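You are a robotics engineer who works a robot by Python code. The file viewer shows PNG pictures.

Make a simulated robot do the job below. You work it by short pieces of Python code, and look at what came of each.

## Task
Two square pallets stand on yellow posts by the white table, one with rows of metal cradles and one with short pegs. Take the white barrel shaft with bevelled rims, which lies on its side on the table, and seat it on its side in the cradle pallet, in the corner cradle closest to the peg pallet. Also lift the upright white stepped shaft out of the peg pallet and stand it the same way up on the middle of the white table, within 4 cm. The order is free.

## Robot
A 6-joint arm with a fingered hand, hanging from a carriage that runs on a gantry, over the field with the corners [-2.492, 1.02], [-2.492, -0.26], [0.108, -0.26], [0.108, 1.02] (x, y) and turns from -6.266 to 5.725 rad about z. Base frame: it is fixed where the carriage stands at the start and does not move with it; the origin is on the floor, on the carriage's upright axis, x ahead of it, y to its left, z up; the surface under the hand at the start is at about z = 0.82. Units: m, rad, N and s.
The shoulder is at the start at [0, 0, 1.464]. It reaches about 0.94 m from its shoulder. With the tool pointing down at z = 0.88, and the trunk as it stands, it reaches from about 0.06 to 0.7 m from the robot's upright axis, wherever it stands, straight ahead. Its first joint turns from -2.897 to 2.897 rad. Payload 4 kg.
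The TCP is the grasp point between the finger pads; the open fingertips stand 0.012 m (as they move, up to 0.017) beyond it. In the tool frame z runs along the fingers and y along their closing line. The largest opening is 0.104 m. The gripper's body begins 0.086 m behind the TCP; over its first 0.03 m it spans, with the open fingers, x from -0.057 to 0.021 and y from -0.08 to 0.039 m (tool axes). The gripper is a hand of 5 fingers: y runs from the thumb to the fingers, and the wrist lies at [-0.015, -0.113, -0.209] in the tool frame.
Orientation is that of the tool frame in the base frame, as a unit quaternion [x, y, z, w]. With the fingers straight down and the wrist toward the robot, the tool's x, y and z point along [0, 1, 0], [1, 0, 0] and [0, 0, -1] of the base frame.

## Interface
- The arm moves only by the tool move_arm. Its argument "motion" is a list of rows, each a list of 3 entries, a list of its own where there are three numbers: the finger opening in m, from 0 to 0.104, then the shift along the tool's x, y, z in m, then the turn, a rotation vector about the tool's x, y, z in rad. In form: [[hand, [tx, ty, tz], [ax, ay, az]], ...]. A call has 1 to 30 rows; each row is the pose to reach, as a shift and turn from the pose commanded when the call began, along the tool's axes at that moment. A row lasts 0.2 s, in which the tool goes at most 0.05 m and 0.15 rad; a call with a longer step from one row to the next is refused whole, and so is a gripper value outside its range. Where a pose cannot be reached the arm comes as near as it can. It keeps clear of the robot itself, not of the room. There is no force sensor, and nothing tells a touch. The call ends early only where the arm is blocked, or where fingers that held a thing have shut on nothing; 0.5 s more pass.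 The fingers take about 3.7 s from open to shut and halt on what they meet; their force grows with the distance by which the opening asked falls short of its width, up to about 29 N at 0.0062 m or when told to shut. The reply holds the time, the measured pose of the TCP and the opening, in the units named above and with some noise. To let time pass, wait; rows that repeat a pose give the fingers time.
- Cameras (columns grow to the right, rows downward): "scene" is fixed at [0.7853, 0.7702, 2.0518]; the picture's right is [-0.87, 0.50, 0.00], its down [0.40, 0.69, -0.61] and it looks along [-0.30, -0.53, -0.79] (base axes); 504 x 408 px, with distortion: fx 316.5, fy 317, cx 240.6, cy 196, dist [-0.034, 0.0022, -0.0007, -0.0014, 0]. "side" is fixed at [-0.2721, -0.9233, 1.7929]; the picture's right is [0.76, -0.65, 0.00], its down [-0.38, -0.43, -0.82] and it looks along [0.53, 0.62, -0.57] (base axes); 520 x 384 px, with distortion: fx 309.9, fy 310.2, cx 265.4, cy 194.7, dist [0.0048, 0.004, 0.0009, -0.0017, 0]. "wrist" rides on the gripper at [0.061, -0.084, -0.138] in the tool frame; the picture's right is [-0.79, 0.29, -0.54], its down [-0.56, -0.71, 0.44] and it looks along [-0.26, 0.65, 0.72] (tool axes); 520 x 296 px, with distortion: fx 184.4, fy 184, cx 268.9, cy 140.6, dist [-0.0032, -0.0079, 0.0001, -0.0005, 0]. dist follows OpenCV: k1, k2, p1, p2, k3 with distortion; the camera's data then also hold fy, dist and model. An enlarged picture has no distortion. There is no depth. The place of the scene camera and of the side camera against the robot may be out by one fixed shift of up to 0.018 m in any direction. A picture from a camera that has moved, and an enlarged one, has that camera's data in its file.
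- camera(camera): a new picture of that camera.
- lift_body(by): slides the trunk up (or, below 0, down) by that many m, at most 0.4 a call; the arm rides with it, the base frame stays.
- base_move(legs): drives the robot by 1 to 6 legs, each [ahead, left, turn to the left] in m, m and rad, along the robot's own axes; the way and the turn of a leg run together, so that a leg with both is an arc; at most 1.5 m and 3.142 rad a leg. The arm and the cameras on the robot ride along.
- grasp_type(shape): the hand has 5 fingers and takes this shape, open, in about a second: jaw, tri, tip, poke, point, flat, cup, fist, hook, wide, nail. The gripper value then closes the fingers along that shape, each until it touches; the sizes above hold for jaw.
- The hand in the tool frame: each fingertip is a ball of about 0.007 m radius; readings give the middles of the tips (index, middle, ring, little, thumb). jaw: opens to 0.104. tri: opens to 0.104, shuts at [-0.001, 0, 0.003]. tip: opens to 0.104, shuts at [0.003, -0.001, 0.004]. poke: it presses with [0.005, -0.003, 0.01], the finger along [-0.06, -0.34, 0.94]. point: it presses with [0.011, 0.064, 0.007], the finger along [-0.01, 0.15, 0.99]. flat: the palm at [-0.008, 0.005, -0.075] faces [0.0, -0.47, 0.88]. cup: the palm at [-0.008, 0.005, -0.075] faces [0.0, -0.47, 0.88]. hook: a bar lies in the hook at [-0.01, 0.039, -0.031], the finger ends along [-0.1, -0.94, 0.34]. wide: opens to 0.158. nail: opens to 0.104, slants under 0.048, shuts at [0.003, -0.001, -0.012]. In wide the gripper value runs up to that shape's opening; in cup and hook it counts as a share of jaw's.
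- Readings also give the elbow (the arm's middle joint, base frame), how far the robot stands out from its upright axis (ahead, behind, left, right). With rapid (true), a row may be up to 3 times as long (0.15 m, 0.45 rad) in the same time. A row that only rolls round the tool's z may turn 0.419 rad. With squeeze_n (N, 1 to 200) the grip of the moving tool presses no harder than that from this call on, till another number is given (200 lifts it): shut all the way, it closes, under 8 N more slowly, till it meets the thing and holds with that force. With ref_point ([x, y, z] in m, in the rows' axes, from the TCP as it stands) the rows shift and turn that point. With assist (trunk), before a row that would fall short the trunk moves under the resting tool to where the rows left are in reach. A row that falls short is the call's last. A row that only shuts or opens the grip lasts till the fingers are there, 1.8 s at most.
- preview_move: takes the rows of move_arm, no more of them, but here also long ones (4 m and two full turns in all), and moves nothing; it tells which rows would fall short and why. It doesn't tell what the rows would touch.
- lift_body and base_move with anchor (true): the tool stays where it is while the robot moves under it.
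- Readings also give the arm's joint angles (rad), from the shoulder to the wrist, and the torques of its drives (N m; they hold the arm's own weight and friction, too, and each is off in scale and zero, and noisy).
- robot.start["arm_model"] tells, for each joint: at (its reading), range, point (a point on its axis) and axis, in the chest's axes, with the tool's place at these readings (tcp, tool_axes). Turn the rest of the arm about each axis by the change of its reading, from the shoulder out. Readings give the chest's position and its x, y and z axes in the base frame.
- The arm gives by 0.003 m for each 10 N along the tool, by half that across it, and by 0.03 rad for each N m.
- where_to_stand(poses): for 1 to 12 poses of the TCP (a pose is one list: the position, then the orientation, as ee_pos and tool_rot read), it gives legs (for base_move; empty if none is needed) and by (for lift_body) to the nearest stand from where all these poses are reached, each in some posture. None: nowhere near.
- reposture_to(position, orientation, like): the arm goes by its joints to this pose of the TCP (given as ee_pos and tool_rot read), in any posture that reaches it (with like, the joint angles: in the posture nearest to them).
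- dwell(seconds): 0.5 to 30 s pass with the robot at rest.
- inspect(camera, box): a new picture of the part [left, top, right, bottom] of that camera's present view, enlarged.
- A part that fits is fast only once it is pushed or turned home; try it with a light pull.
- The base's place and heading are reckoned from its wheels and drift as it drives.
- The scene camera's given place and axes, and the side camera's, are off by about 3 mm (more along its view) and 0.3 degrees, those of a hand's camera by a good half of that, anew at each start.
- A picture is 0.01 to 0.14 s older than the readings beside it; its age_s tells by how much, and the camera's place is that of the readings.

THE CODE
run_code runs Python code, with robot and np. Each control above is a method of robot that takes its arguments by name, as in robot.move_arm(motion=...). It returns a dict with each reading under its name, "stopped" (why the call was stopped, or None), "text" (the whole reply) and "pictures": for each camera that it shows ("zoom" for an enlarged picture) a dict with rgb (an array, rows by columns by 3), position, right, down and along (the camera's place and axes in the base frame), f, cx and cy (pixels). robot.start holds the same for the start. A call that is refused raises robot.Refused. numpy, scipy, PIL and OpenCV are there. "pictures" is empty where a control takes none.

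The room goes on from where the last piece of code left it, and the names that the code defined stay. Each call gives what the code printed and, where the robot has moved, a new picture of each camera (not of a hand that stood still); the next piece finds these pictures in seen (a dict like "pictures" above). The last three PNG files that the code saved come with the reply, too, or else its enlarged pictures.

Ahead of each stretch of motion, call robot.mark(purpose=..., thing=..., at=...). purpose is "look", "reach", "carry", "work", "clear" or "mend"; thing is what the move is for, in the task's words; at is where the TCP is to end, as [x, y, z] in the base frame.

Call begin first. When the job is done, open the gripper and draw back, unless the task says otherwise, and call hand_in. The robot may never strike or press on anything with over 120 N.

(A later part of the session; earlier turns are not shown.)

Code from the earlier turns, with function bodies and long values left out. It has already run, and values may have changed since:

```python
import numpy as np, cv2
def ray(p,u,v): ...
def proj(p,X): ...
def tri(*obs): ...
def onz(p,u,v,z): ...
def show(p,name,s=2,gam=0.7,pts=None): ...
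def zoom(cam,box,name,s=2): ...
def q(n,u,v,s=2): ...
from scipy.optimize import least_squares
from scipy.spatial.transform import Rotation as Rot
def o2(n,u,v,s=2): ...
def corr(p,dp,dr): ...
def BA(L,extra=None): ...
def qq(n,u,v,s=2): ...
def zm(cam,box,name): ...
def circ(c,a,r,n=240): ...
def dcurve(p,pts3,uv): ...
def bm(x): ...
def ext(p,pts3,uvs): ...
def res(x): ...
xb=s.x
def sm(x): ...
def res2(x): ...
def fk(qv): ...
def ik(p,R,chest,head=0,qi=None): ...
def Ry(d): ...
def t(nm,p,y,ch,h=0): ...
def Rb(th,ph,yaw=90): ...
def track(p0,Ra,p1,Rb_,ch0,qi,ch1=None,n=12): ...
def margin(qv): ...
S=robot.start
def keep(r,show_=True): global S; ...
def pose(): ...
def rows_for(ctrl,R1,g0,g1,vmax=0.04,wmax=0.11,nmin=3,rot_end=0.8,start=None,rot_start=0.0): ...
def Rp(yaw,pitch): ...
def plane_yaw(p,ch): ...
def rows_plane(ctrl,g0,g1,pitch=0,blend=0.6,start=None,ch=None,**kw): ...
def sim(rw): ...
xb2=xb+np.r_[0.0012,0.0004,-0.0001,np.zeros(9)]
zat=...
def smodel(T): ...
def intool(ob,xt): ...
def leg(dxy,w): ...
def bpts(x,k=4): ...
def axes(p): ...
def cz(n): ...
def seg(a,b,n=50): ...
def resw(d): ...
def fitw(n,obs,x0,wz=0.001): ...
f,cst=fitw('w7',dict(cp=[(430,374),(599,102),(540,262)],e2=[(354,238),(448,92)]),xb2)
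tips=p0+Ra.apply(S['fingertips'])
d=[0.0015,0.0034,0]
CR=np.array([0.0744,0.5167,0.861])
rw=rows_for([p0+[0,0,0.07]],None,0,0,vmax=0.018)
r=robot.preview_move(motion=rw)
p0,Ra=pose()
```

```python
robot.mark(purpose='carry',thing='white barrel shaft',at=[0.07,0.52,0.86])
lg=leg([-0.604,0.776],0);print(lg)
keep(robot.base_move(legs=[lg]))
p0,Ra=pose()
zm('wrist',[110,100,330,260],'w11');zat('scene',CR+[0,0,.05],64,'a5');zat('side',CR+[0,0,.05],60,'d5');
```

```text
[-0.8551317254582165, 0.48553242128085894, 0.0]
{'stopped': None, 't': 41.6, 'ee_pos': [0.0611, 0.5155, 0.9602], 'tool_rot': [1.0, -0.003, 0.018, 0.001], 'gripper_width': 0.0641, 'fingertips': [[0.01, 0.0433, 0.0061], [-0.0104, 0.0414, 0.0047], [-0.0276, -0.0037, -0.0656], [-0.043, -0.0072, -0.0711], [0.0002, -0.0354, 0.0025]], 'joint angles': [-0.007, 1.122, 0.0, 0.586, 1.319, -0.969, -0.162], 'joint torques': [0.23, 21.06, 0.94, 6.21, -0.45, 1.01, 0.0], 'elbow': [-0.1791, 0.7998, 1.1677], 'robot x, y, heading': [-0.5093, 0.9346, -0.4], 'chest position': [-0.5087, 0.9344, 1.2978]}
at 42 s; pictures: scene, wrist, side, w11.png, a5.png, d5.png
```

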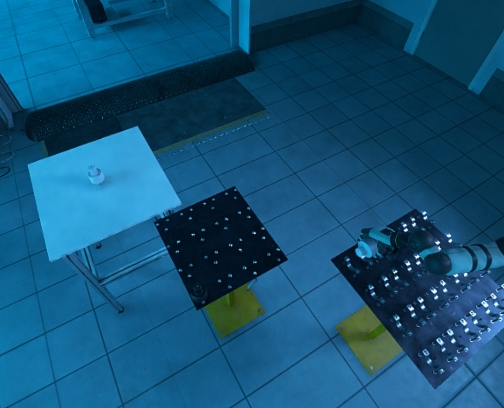

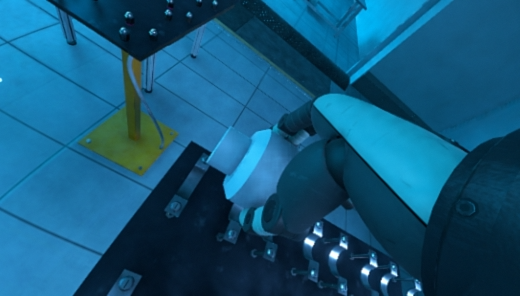

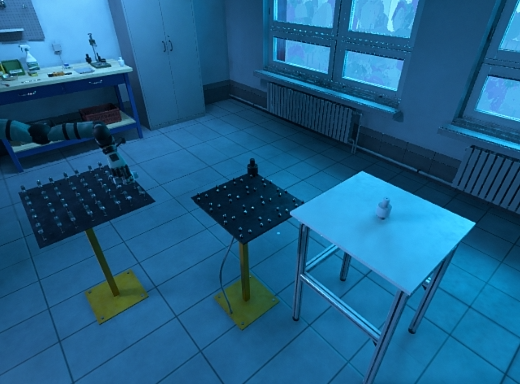

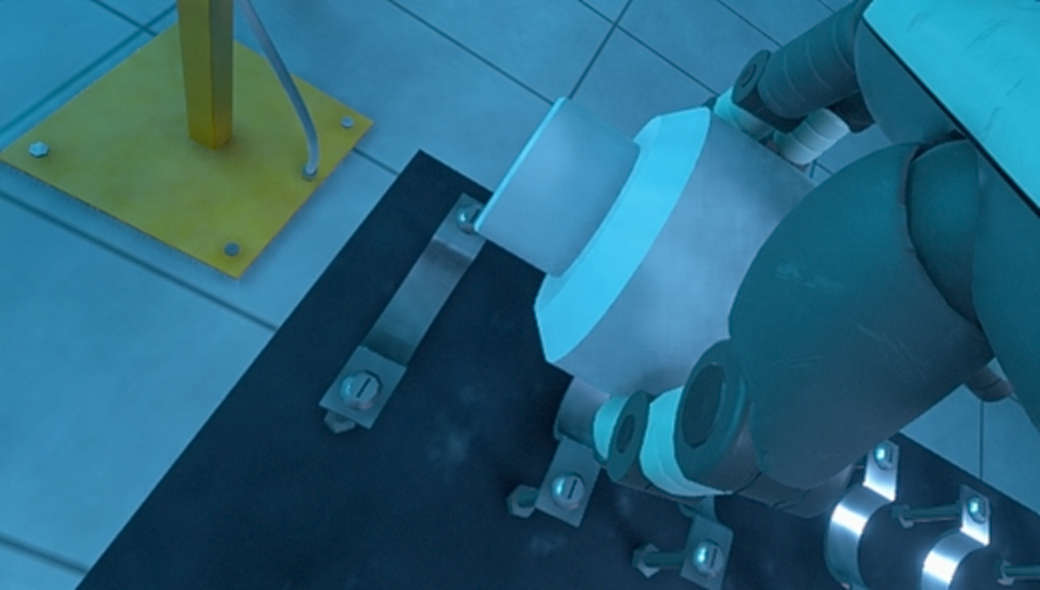

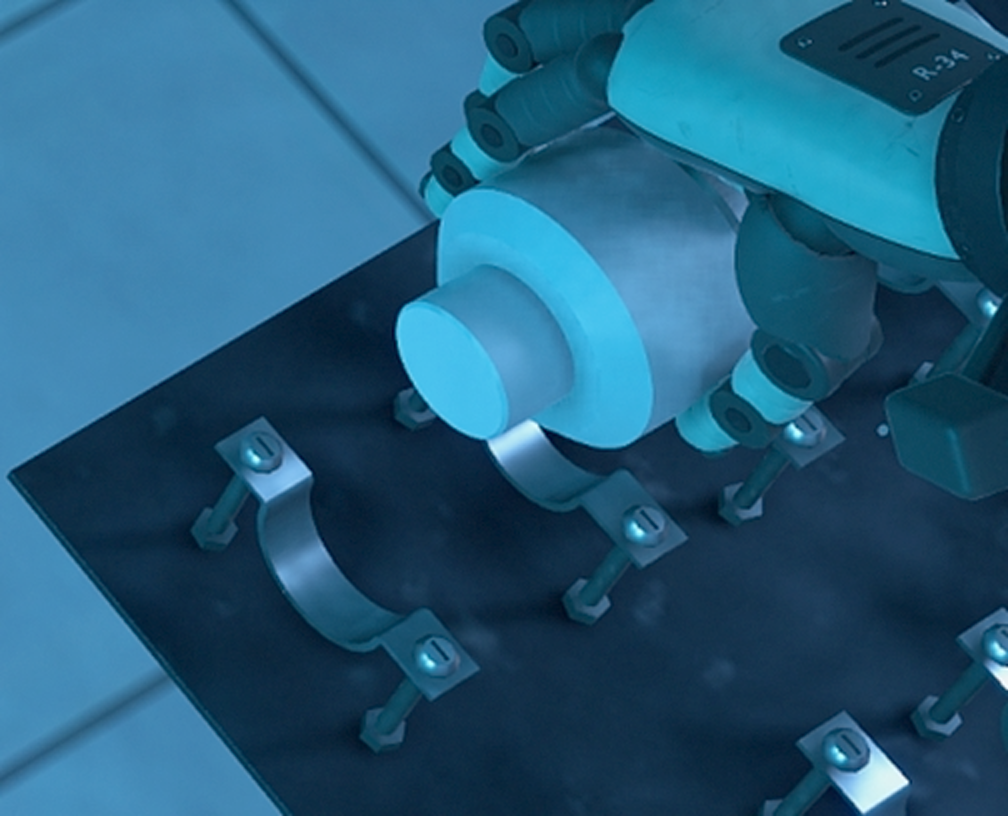

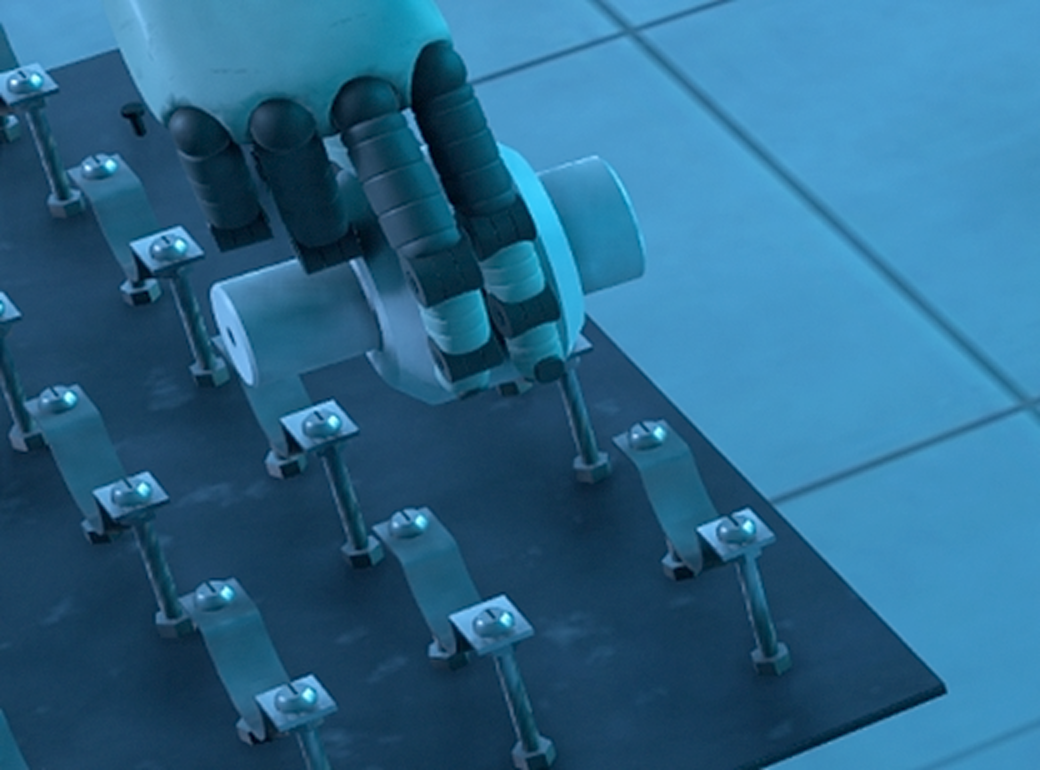

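```python
dims=xb[4:]
def bm5(x):
    c=x[:3];a=np.array([np.cos(x[3])*np.cos(x[4]),np.sin(x[3])*np.cos(x[4]),np.sin(x[4])]);R,h,H,Rb_,L1,r1,L2,r2=dims
    return dict(cm=circ(c-h*a,a,R),cp=circ(c+h*a,a,R),bm=circ(c-H*a,a,Rb_),bp=circ(c+H*a,a,Rb_),e1=circ(c-L1*a,a,r1),e2=circ(c+L2*a,a,r2)),c,a
def fit5(obs,holes,x0):
    def f(x):
        m,c,a=bm5(x);r=[]
        for n,k,uv in obs:r.append(dcurve(cz(n),m[k],uv))
        for n,uv in holes:r.append(proj(cz(n),c-(dims[4]+.001)*a)[0]-(np.array(uv)+.5)/2+.5)
        return np.concatenate(r)
    s_=least_squares(f,x0,x_scale=[.001,.001,.001,.02,.02]);print(s_.x,s_.cost,np.abs(s_.fun).max());return s_.x
def b5pts(x,k=5): return np.vstack([v[::k] for v in bm5(x)[0].values()])
x5=fit5([('a5','e2',[(396,335),(425,300),(480,339),(509,405),(482,438),(430,408)]),('a5','cp',[(438,240),(483,188),(560,225),(625,305),(653,400),(612,448)]),
 ('d5','e1',[(218,282),(252,386),(211,305)]),('d5','e2',[(595,156),(643,270),(628,200)]),('d5','cm',[(436,403)])],[('d5',(231,335))],[0.068,0.512,0.96,0,0])
for nm,a,b in [('s1a',(261,452),(736,528)),('s1b',(436,655),(647,433)),('s2b',(644,525),(408,522)),('out1a',(263,417),(723,559)),('out1b',(214,447),(775,538)),('in1a',(312,475),(697,527)),('in1b',(263,503),(749,508)),('out2a',(480,668),(612,439)),('o2a',(689,538),(372,527))]:
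    print(nm,tri(qq('a5',*a),qq('d5',*b)))
for nm,uv in dict(a=(449,615),b=(504,595),c=(533,628),d=(477,649)).items():print('clamp2',nm,onz(*qq('d5',*uv),0.863))
for nm,uv in dict(a=(626,469),b=(689,538),c=(642,568),d=(580,498)).items():print('clamp2 s',nm,onz(*qq('a5',*uv),0.863))
def fitcup(x,uv):
    s_=least_squares(lambda w:dcurve(cz('a5'),circ([x,0.5167,w[0]],[1,0,0],w[1]),uv),[0.862,0.02],x_scale=.001);return s_.x,s_.cost
print(fitcup(0.1023,[(309,505),(320,545),(345,580),(375,603),(400,613)]),fitcup(0.1194,[(260,535),(272,575),(297,610),(330,638),(360,646)]))
print(fitcup(0.0296,[(548,440),(570,462),(595,474)]),fitcup(0.0465,[(497,457),(515,481),(540,500),(560,505)]))
for n in('a5','d5'):show(cz(n),n,pts=b5pts(x5))
```

```text
[ 0.0628  0.5141  0.9622 -0.0227 -0.0207] 7.460130689862783 1.884370153119999
s1a (array([0.1112, 0.4836, 0.8654]), [4.977605905083359e-06, 4.9776059051275404e-06])
s1b (array([0.1112, 0.5498, 0.8659]), [9.52385819628679e-05, 9.523858196283042e-05])
s2b (array([0.0384, 0.5498, 0.8656]), [4.6631521048896596e-05, 4.66315210488322e-05])
out1a (array([0.1026, 0.4752, 0.8625]), [0.0003916842720508186, 0.00039168427205079406])
out1b (array([0.1192, 0.4755, 0.8623]), [9.956997240192287e-05, 9.956997240208552e-05])
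in1a (array([0.1032, 0.4948, 0.8635]), [0.00027553334018756183, 0.0002755333401875239])
in1b (array([0.1194, 0.4945, 0.8632]), [3.488899653696576e-05, 3.488899653712102e-05])
out2a (array([0.1027, 0.5576, 0.8635]), [0.000286298402153418, 0.0002862984021532682])
o2a (array([0.0298, 0.5579, 0.8635]), [0.00026262595919462987, 0.0002626259591946694])
clamp2 a [0.0305 0.4985 0.863 ]
clamp2 b [0.0465 0.498  0.863 ]
clamp2 c [0.0465 0.4761 0.863 ]
clamp2 d [0.0303 0.4764 0.863 ]
clamp2 s a [0.0294 0.535  0.863 ]
clamp2 s b [0.0292 0.5579 0.863 ]
clamp2 s c [0.046 0.558 0.863]
clamp2 s d [0.0459 0.5352 0.863 ]
(array([0.8594, 0.0196]), np.float64(1.942523847296678)) (array([0.8599, 0.0203]), np.float64(0.2677782095339085))
(array([0.8604, 0.0164]), np.float64(0.0029480428566269496)) (array([0.8637, 0.0184]), np.float64(0.2874591000427769))
at 42 s; pictures: a5.png, d5.png
```

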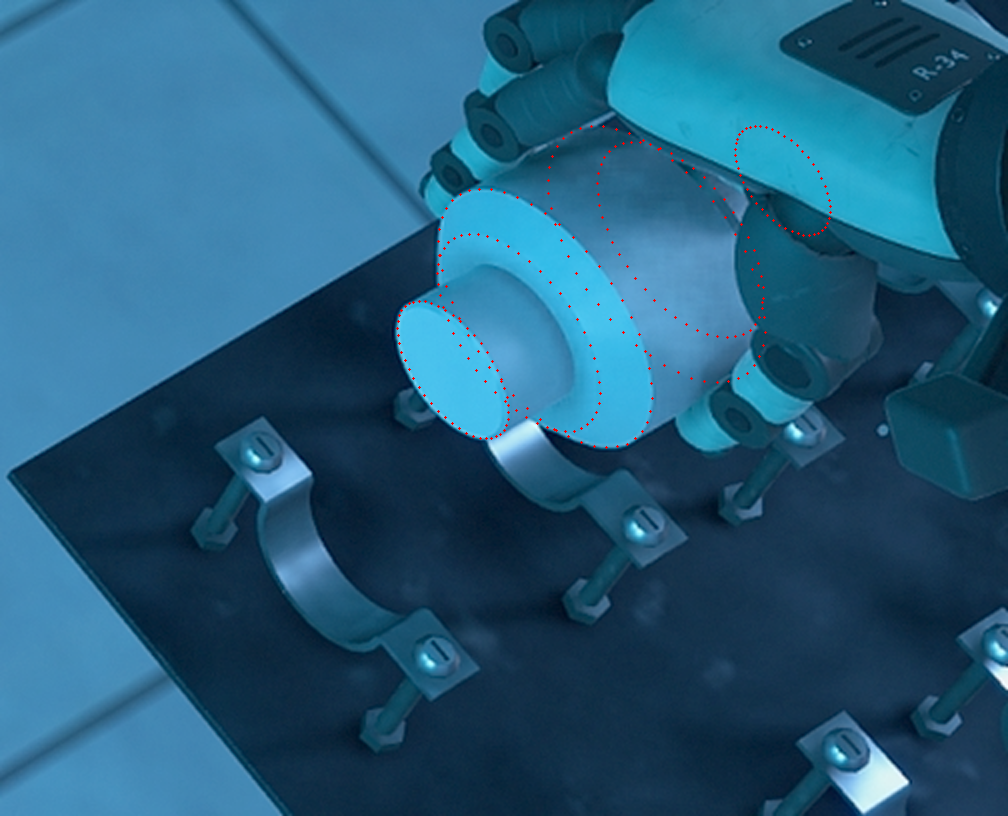

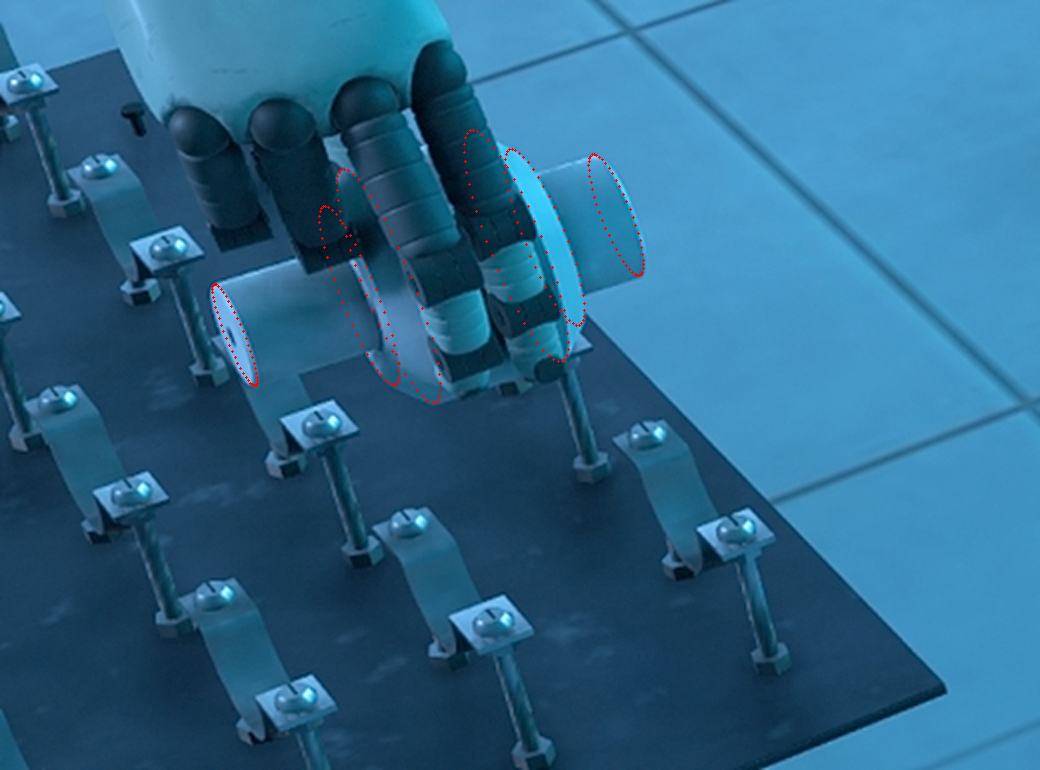

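```python
CR=np.array([0.0746,0.5166,0.8585])
robot.mark(purpose='carry',thing='white barrel shaft',at=[0.073,0.518,0.857])
p0,Ra=pose()
dR=Rot.from_rotvec([0,-0.014,0.022]);dp=np.array([CR[0],CR[1],0.895])-x5[:3]
rw=rows_for([p0+[dp[0],dp[1],-0.03],p0+dp],dR*Ra,0,0,vmax=0.016,rot_end=0.7)
r=robot.preview_move(motion=rw);print(len(rw),r['text'].split('\n')[0])
if r['text'].startswith('every'):
    keep(robot.move_arm(motion=rw))
    zm('wrist',[130,100,330,260],'w11');zat('scene',CR+[0,0,.02],50,'a6');zat('side',CR+[0,0,.015],44,'d6')
```

```text
7 every row is in reach
{'stopped': None, 't': 43.5, 'ee_pos': [0.0727, 0.5166, 0.8928], 'tool_rot': [1.0, 0.01, 0.025, -0.001], 'gripper_width': 0.0637, 'fingertips': [[0.0094, 0.044, 0.0064], [-0.0104, 0.0414, 0.0047], [-0.0276, -0.0037, -0.0656], [-0.043, -0.0072, -0.0711], [0.0002, -0.0354, 0.0025]], 'joint angles': [-0.002, 1.058, 0.0, 0.485, 1.059, -0.911, 0.122], 'joint torques': [0.25, 20.55, 0.5, 5.76, -0.15, 1.0, -0.01], 'elbow': [-0.1902, 0.8002, 1.1437], 'robot x, y, heading': [-0.5093, 0.9346, -0.4], 'chest position': [-0.5086, 0.9345, 1.2978]}
at 44 s; pictures: scene, wrist, side, w11.png, a6.png, d6.png
```

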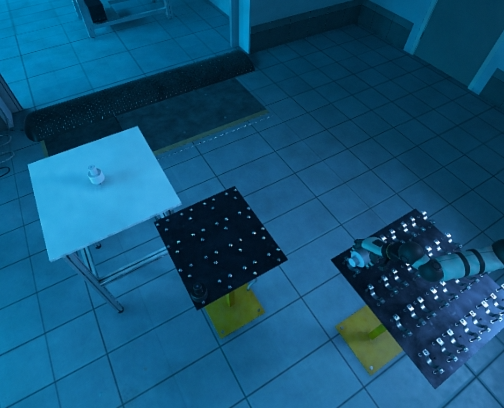

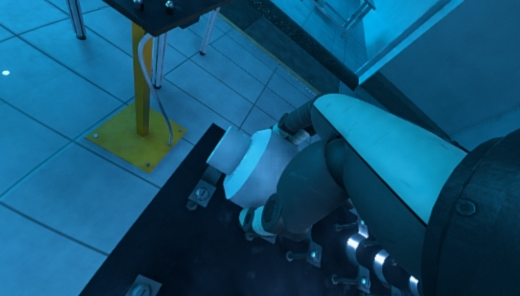

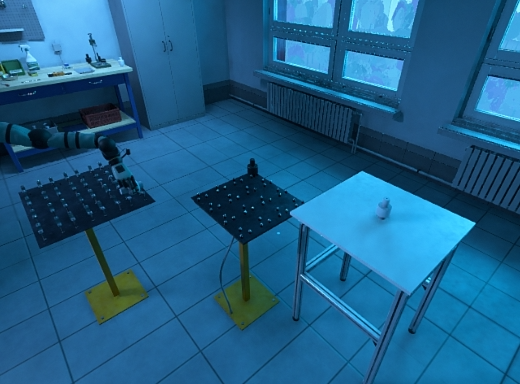

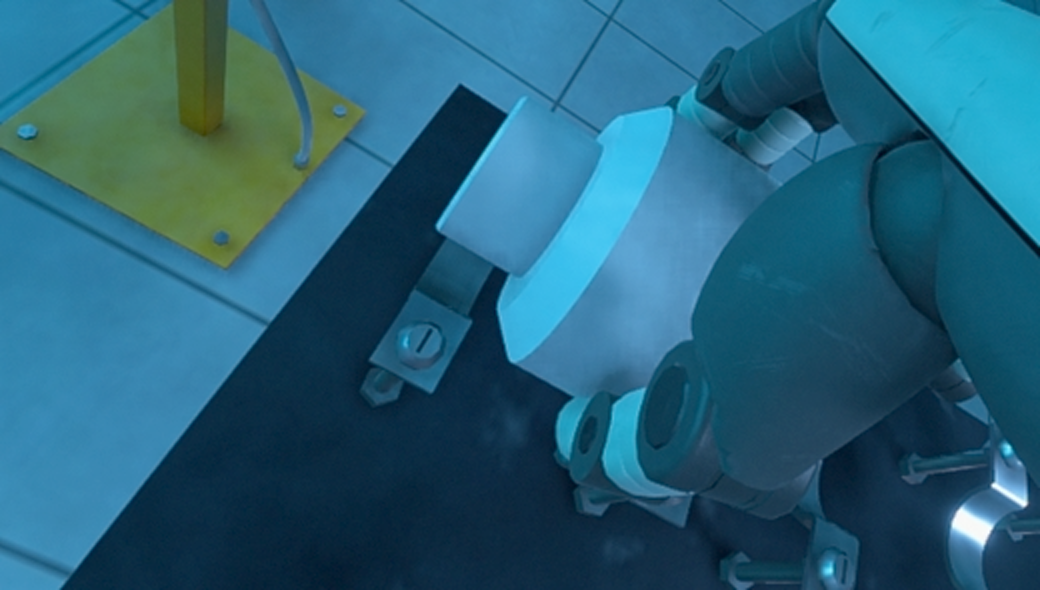

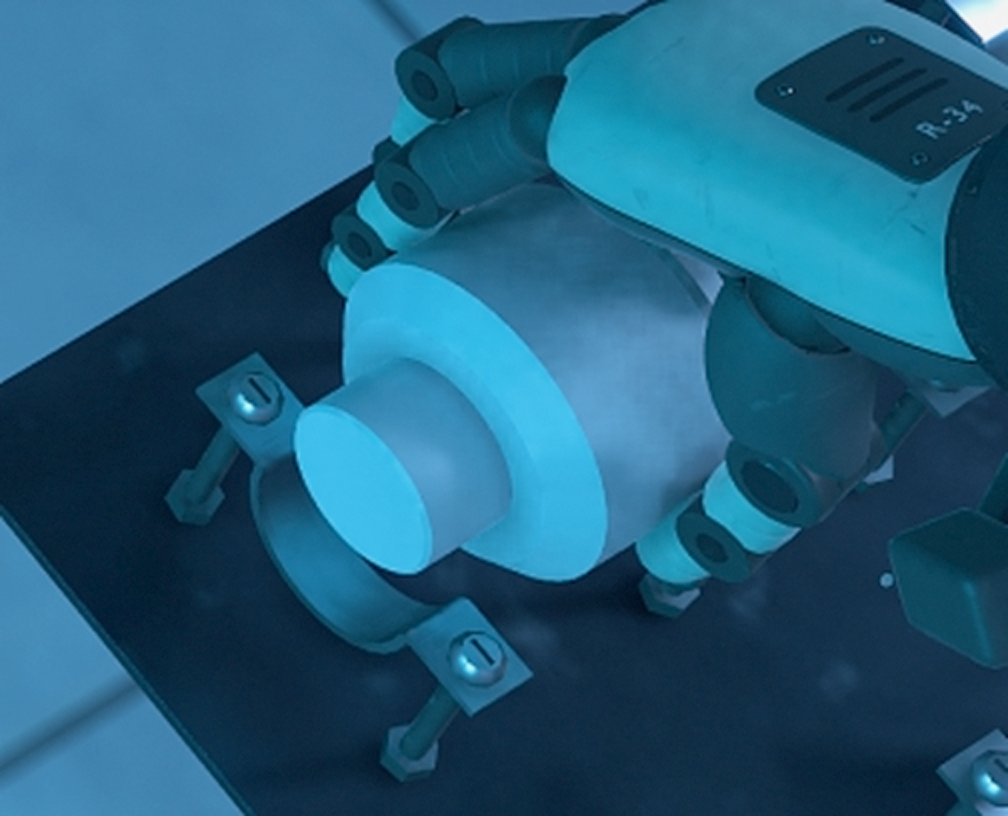

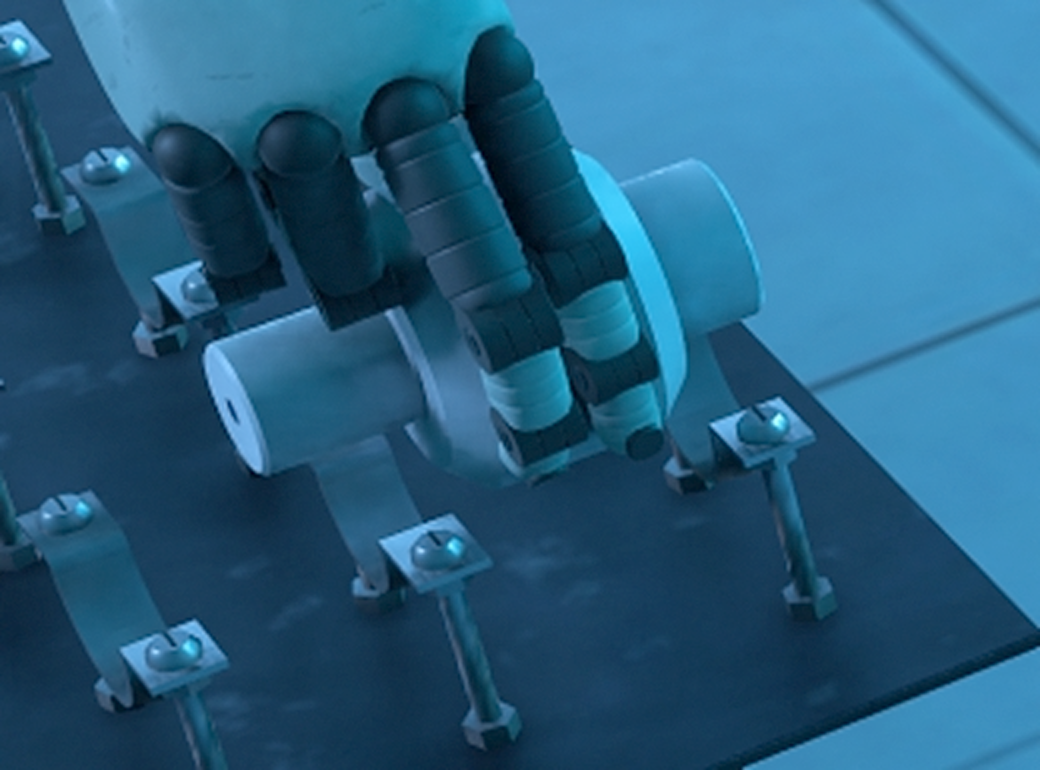

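```python
x6=fit5([('a6','e2',[(294,440),(325,404),(433,540),(405,574),(335,532)]),('a6','cp',[(343,330),(398,263),(500,313),(570,400),(608,520),(555,581)]),
 ('d6','e1',[(214,342),(264,475),(203,368)]),('d6','e2',[(694,159),(760,312),(742,220)]),('d6','cp',[(580,152),(687,360),(655,255)])],[('d6',(233,411))],[0.074,0.516,0.895,0,0])
print(tri(qq('a6',255,397),qq('d6',763,424)))
print('shift',CR-x6[:3])
for n in('a6','d6'):show(cz(n),n,pts=b5pts(x6))
```

```text
[ 0.0761  0.515   0.896   0.0469 -0.028 ] 120.89976850144912 7.924881097547876
(array([0.1113, 0.4836, 0.8654]), [9.333693097333625e-05, 9.333693097324873e-05])
shift [-0.0015  0.0016 -0.0375]
at 44 s; pictures: a6.png, d6.png
```

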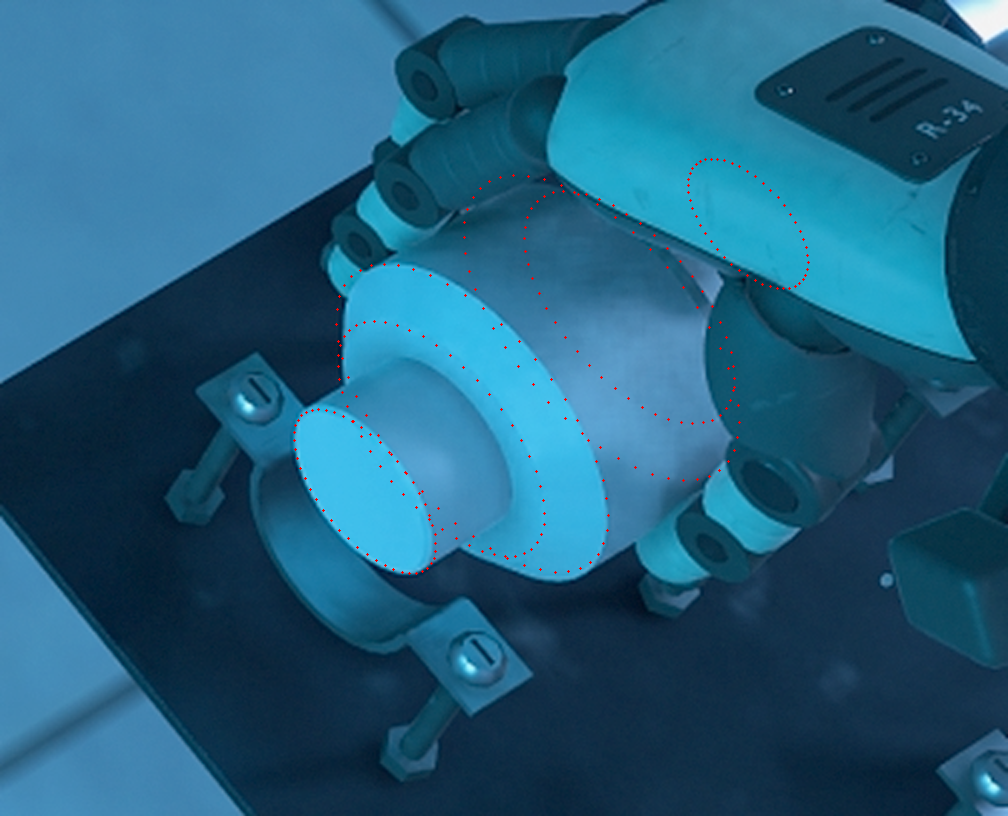

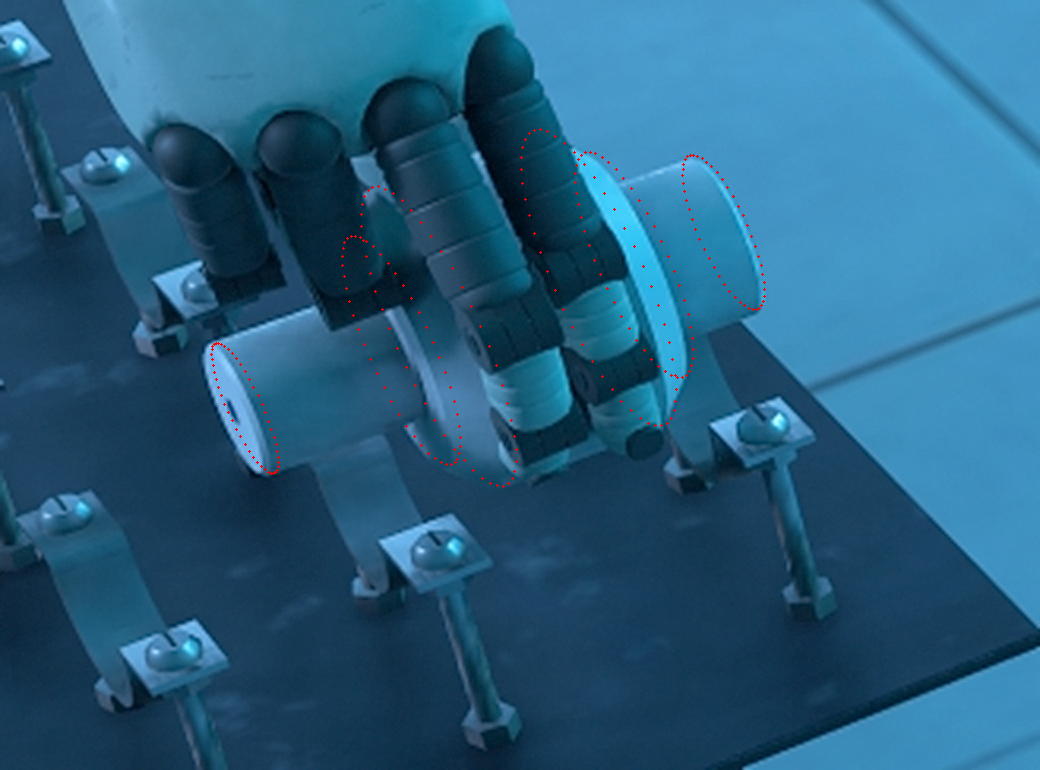

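```python
x6=fit5([('a6','e2',[(294,440),(325,404),(433,540),(405,574),(335,532)]),('a6','cp',[(343,330),(398,263),(500,313),(570,400),(608,520),(555,581)]),
 ('d6','e1',[(214,342),(264,475),(203,368)]),('d6','e2',[(694,159),(760,312),(742,220)]),('d6','bp',[(687,360),(655,255)])],[('d6',(233,411))],[0.074,0.516,0.895,0,0])
print('shift',CR-x6[:3])
for n in('a6','d6'):show(cz(n),n,pts=b5pts(x6))
```

```text
[ 0.0756  0.5168  0.8947 -0.0028 -0.0051] 15.063781580487099 2.7120260983756372
shift [-0.001  -0.0002 -0.0362]
at 44 s; pictures: a6.png, d6.png
```

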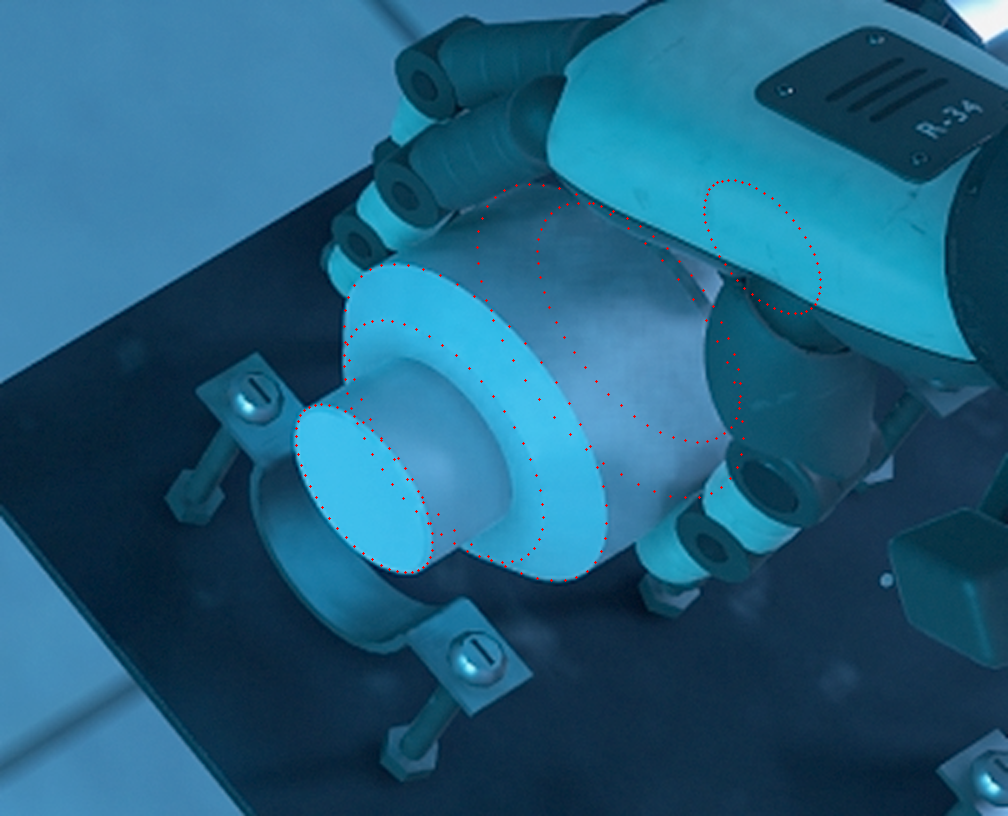

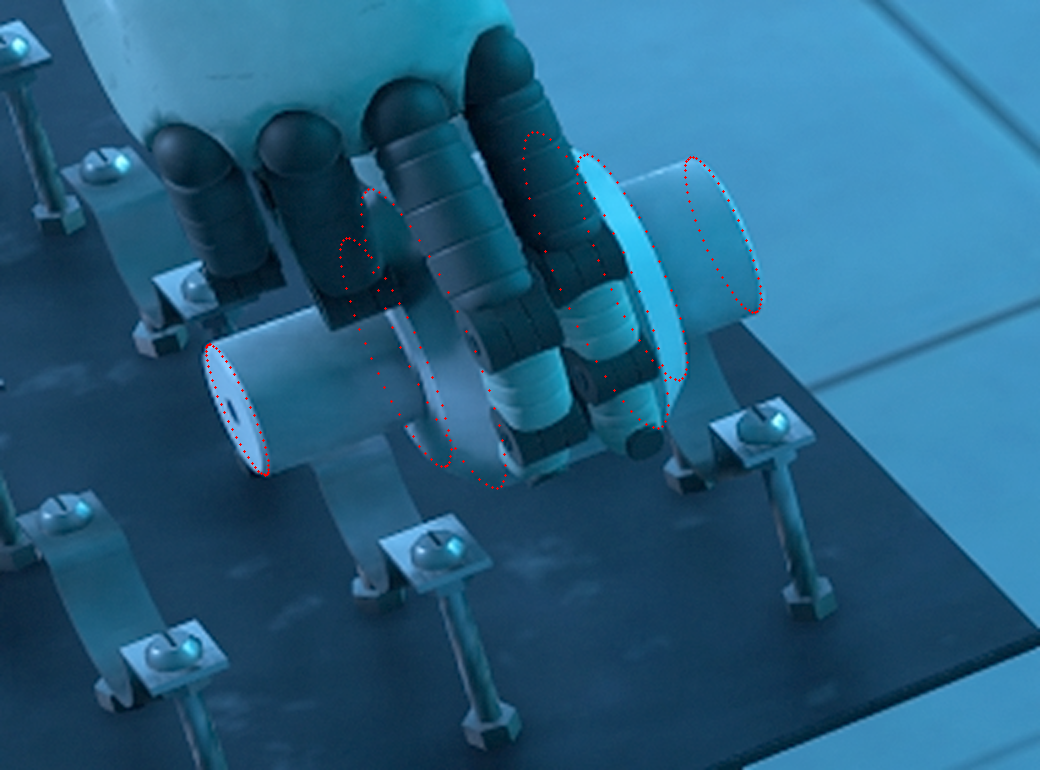

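```python
p0,Ra=pose()
dp=np.array([-0.001,-0.0002,-0.0368])
robot.mark(purpose='carry',thing='white barrel shaft',at=(p0+dp).tolist())
rw=rows_for([p0+[dp[0],dp[1],-0.004],p0+dp],None,0,0,vmax=0.008)
r=robot.preview_move(motion=rw);print(len(rw),r['text'].split('\n')[0])
if r['text'].startswith('every'):
    keep(robot.move_arm(motion=rw))
    zm('wrist',[130,100,330,260],'w12');zat('scene',CR+[0,0,.02],50,'a7');zat('side',CR+[0,0,.015],44,'d7')
    for n in('a7','d7'):show(cz(n),n,pts=b5pts(np.r_[CR,0,0]))
```

```text
8 every row is in reach
{'stopped': None, 't': 45.6, 'ee_pos': [0.0715, 0.5152, 0.8572], 'tool_rot': [1.0, 0.01, 0.025, 0.0], 'gripper_width': 0.0639, 'fingertips': [[0.0094, 0.044, 0.0064], [-0.0104, 0.0414, 0.0047], [-0.0276, -0.0037, -0.0656], [-0.043, -0.0072, -0.0711], [0.0002, -0.0354, 0.0025]], 'joint angles': [0.009, 1.047, 0.0, 0.387, 0.939, -0.85, 0.267], 'joint torques': [0.96, 19.17, 0.7, 4.62, 0.08, 0.89, -0.08], 'elbow': [-0.1942, 0.8013, 1.1431], 'robot x, y, heading': [-0.5093, 0.9346, -0.4], 'chest position': [-0.5086, 0.9345, 1.2979]}
at 46 s; pictures: scene, wrist, side, w12.png, a7.png, d7.png
```

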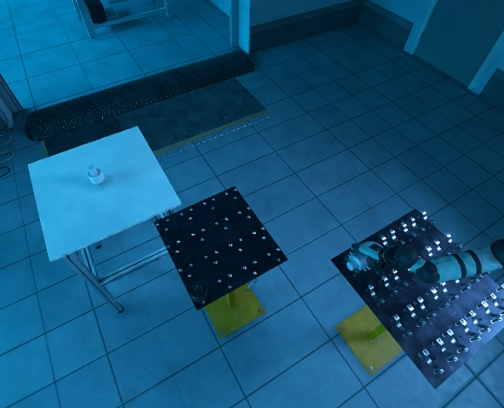

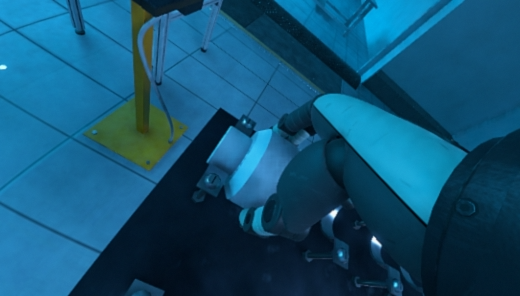

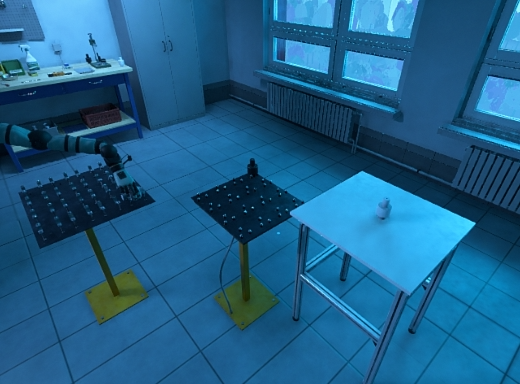

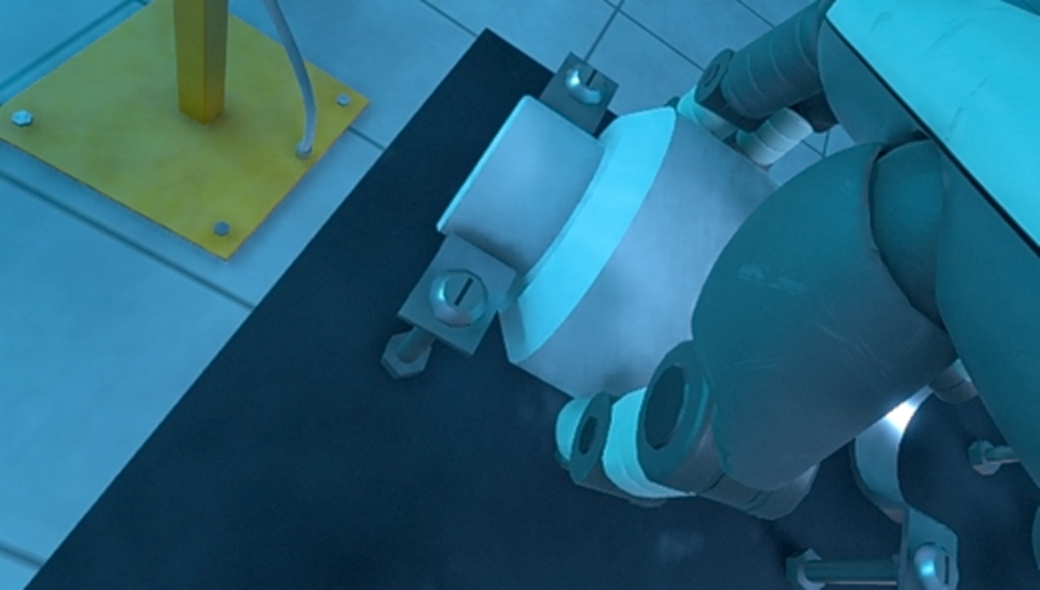

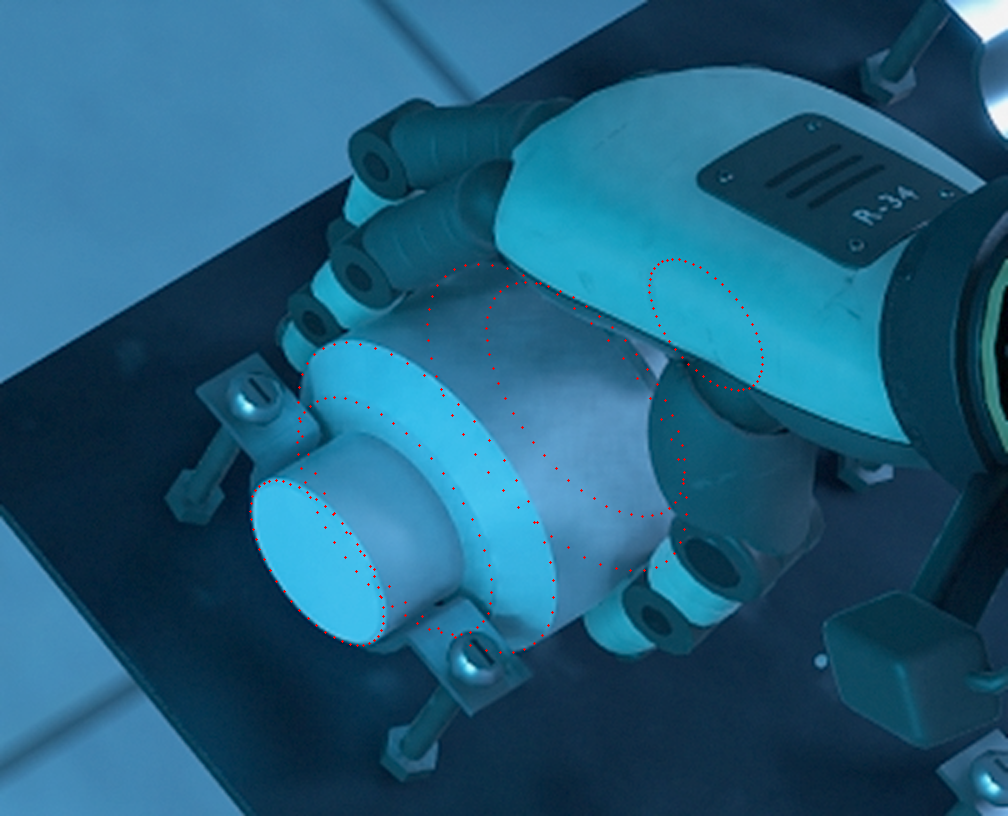

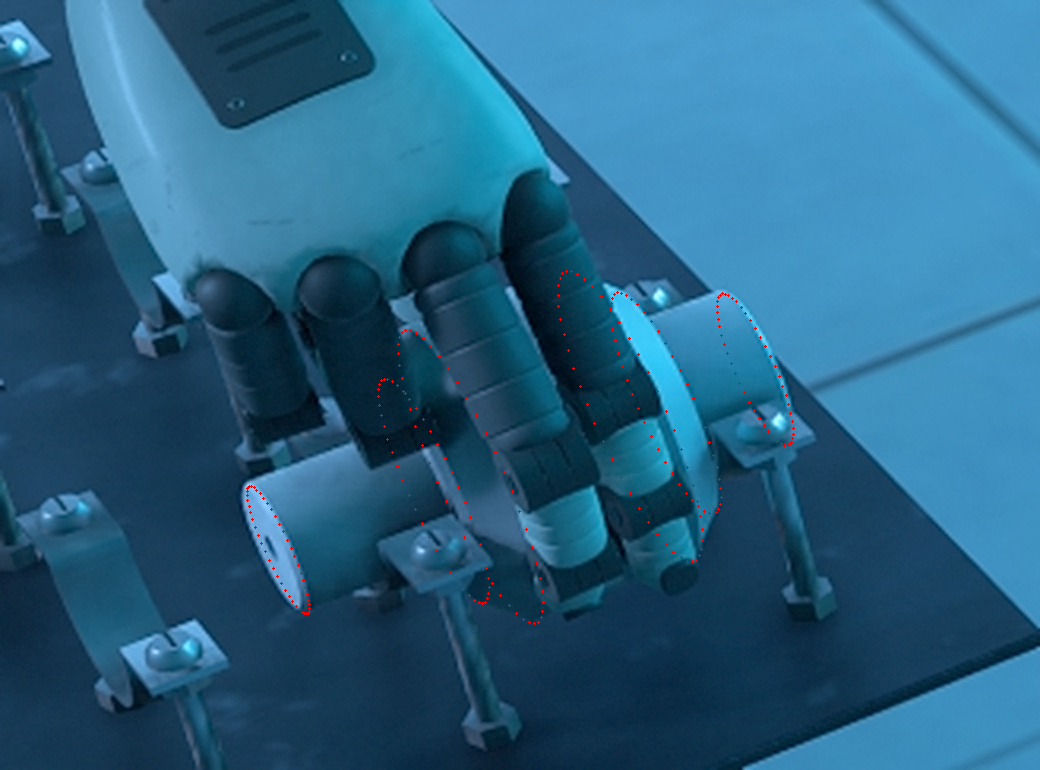

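```python
p0,Ra=pose()
robot.mark(purpose='clear',thing='white barrel shaft',at=(p0+[0,0,0.125]).tolist())
rw=[[0.098,[0,0,0],[0,0,0]]]+rows_for([p0+[0,0,0.125]],None,.098,.104,vmax=0.025)
r=robot.preview_move(motion=rw);print(len(rw),r['text'].split('\n')[0])
if r['text'].startswith('every'):
    keep(robot.move_arm(motion=rw))
    zat('wrist',CR,150,'w13');zat('scene',CR+[0,0,.0],50,'a8');zat('side',CR+[0,0,.0],44,'d8')
    for n in('a8','d8'):show(cz(n),n,pts=b5pts(np.r_[CR,0,0],8))
```

```text
9 every row is in reach
{'stopped': None, 't': 49.1, 'ee_pos': [0.0709, 0.516, 0.9814], 'tool_rot': [1.0, 0.01, 0.025, 0.0], 'gripper_width': 0.1009, 'fingertips': [[0.0109, 0.056, 0.0042], [-0.0102, 0.0591, 0.0033], [-0.0258, -0.0072, -0.0542], [-0.0423, -0.0097, -0.0621], [-0.0002, -0.059, 0.0019]], 'joint angles': [-0.01, 1.157, 0.0, 0.586, 1.33, -0.984, -0.199], 'joint torques': [0.69, 20.58, 0.72, 4.62, -0.54, 0.78, -0.01], 'elbow': [-0.1767, 0.8004, 1.1828], 'robot x, y, heading': [-0.5093, 0.9346, -0.4], 'chest position': [-0.5085, 0.9344, 1.2978]}
at 49 s; pictures: scene, wrist, side, w13.png, a8.png, d8.png
```

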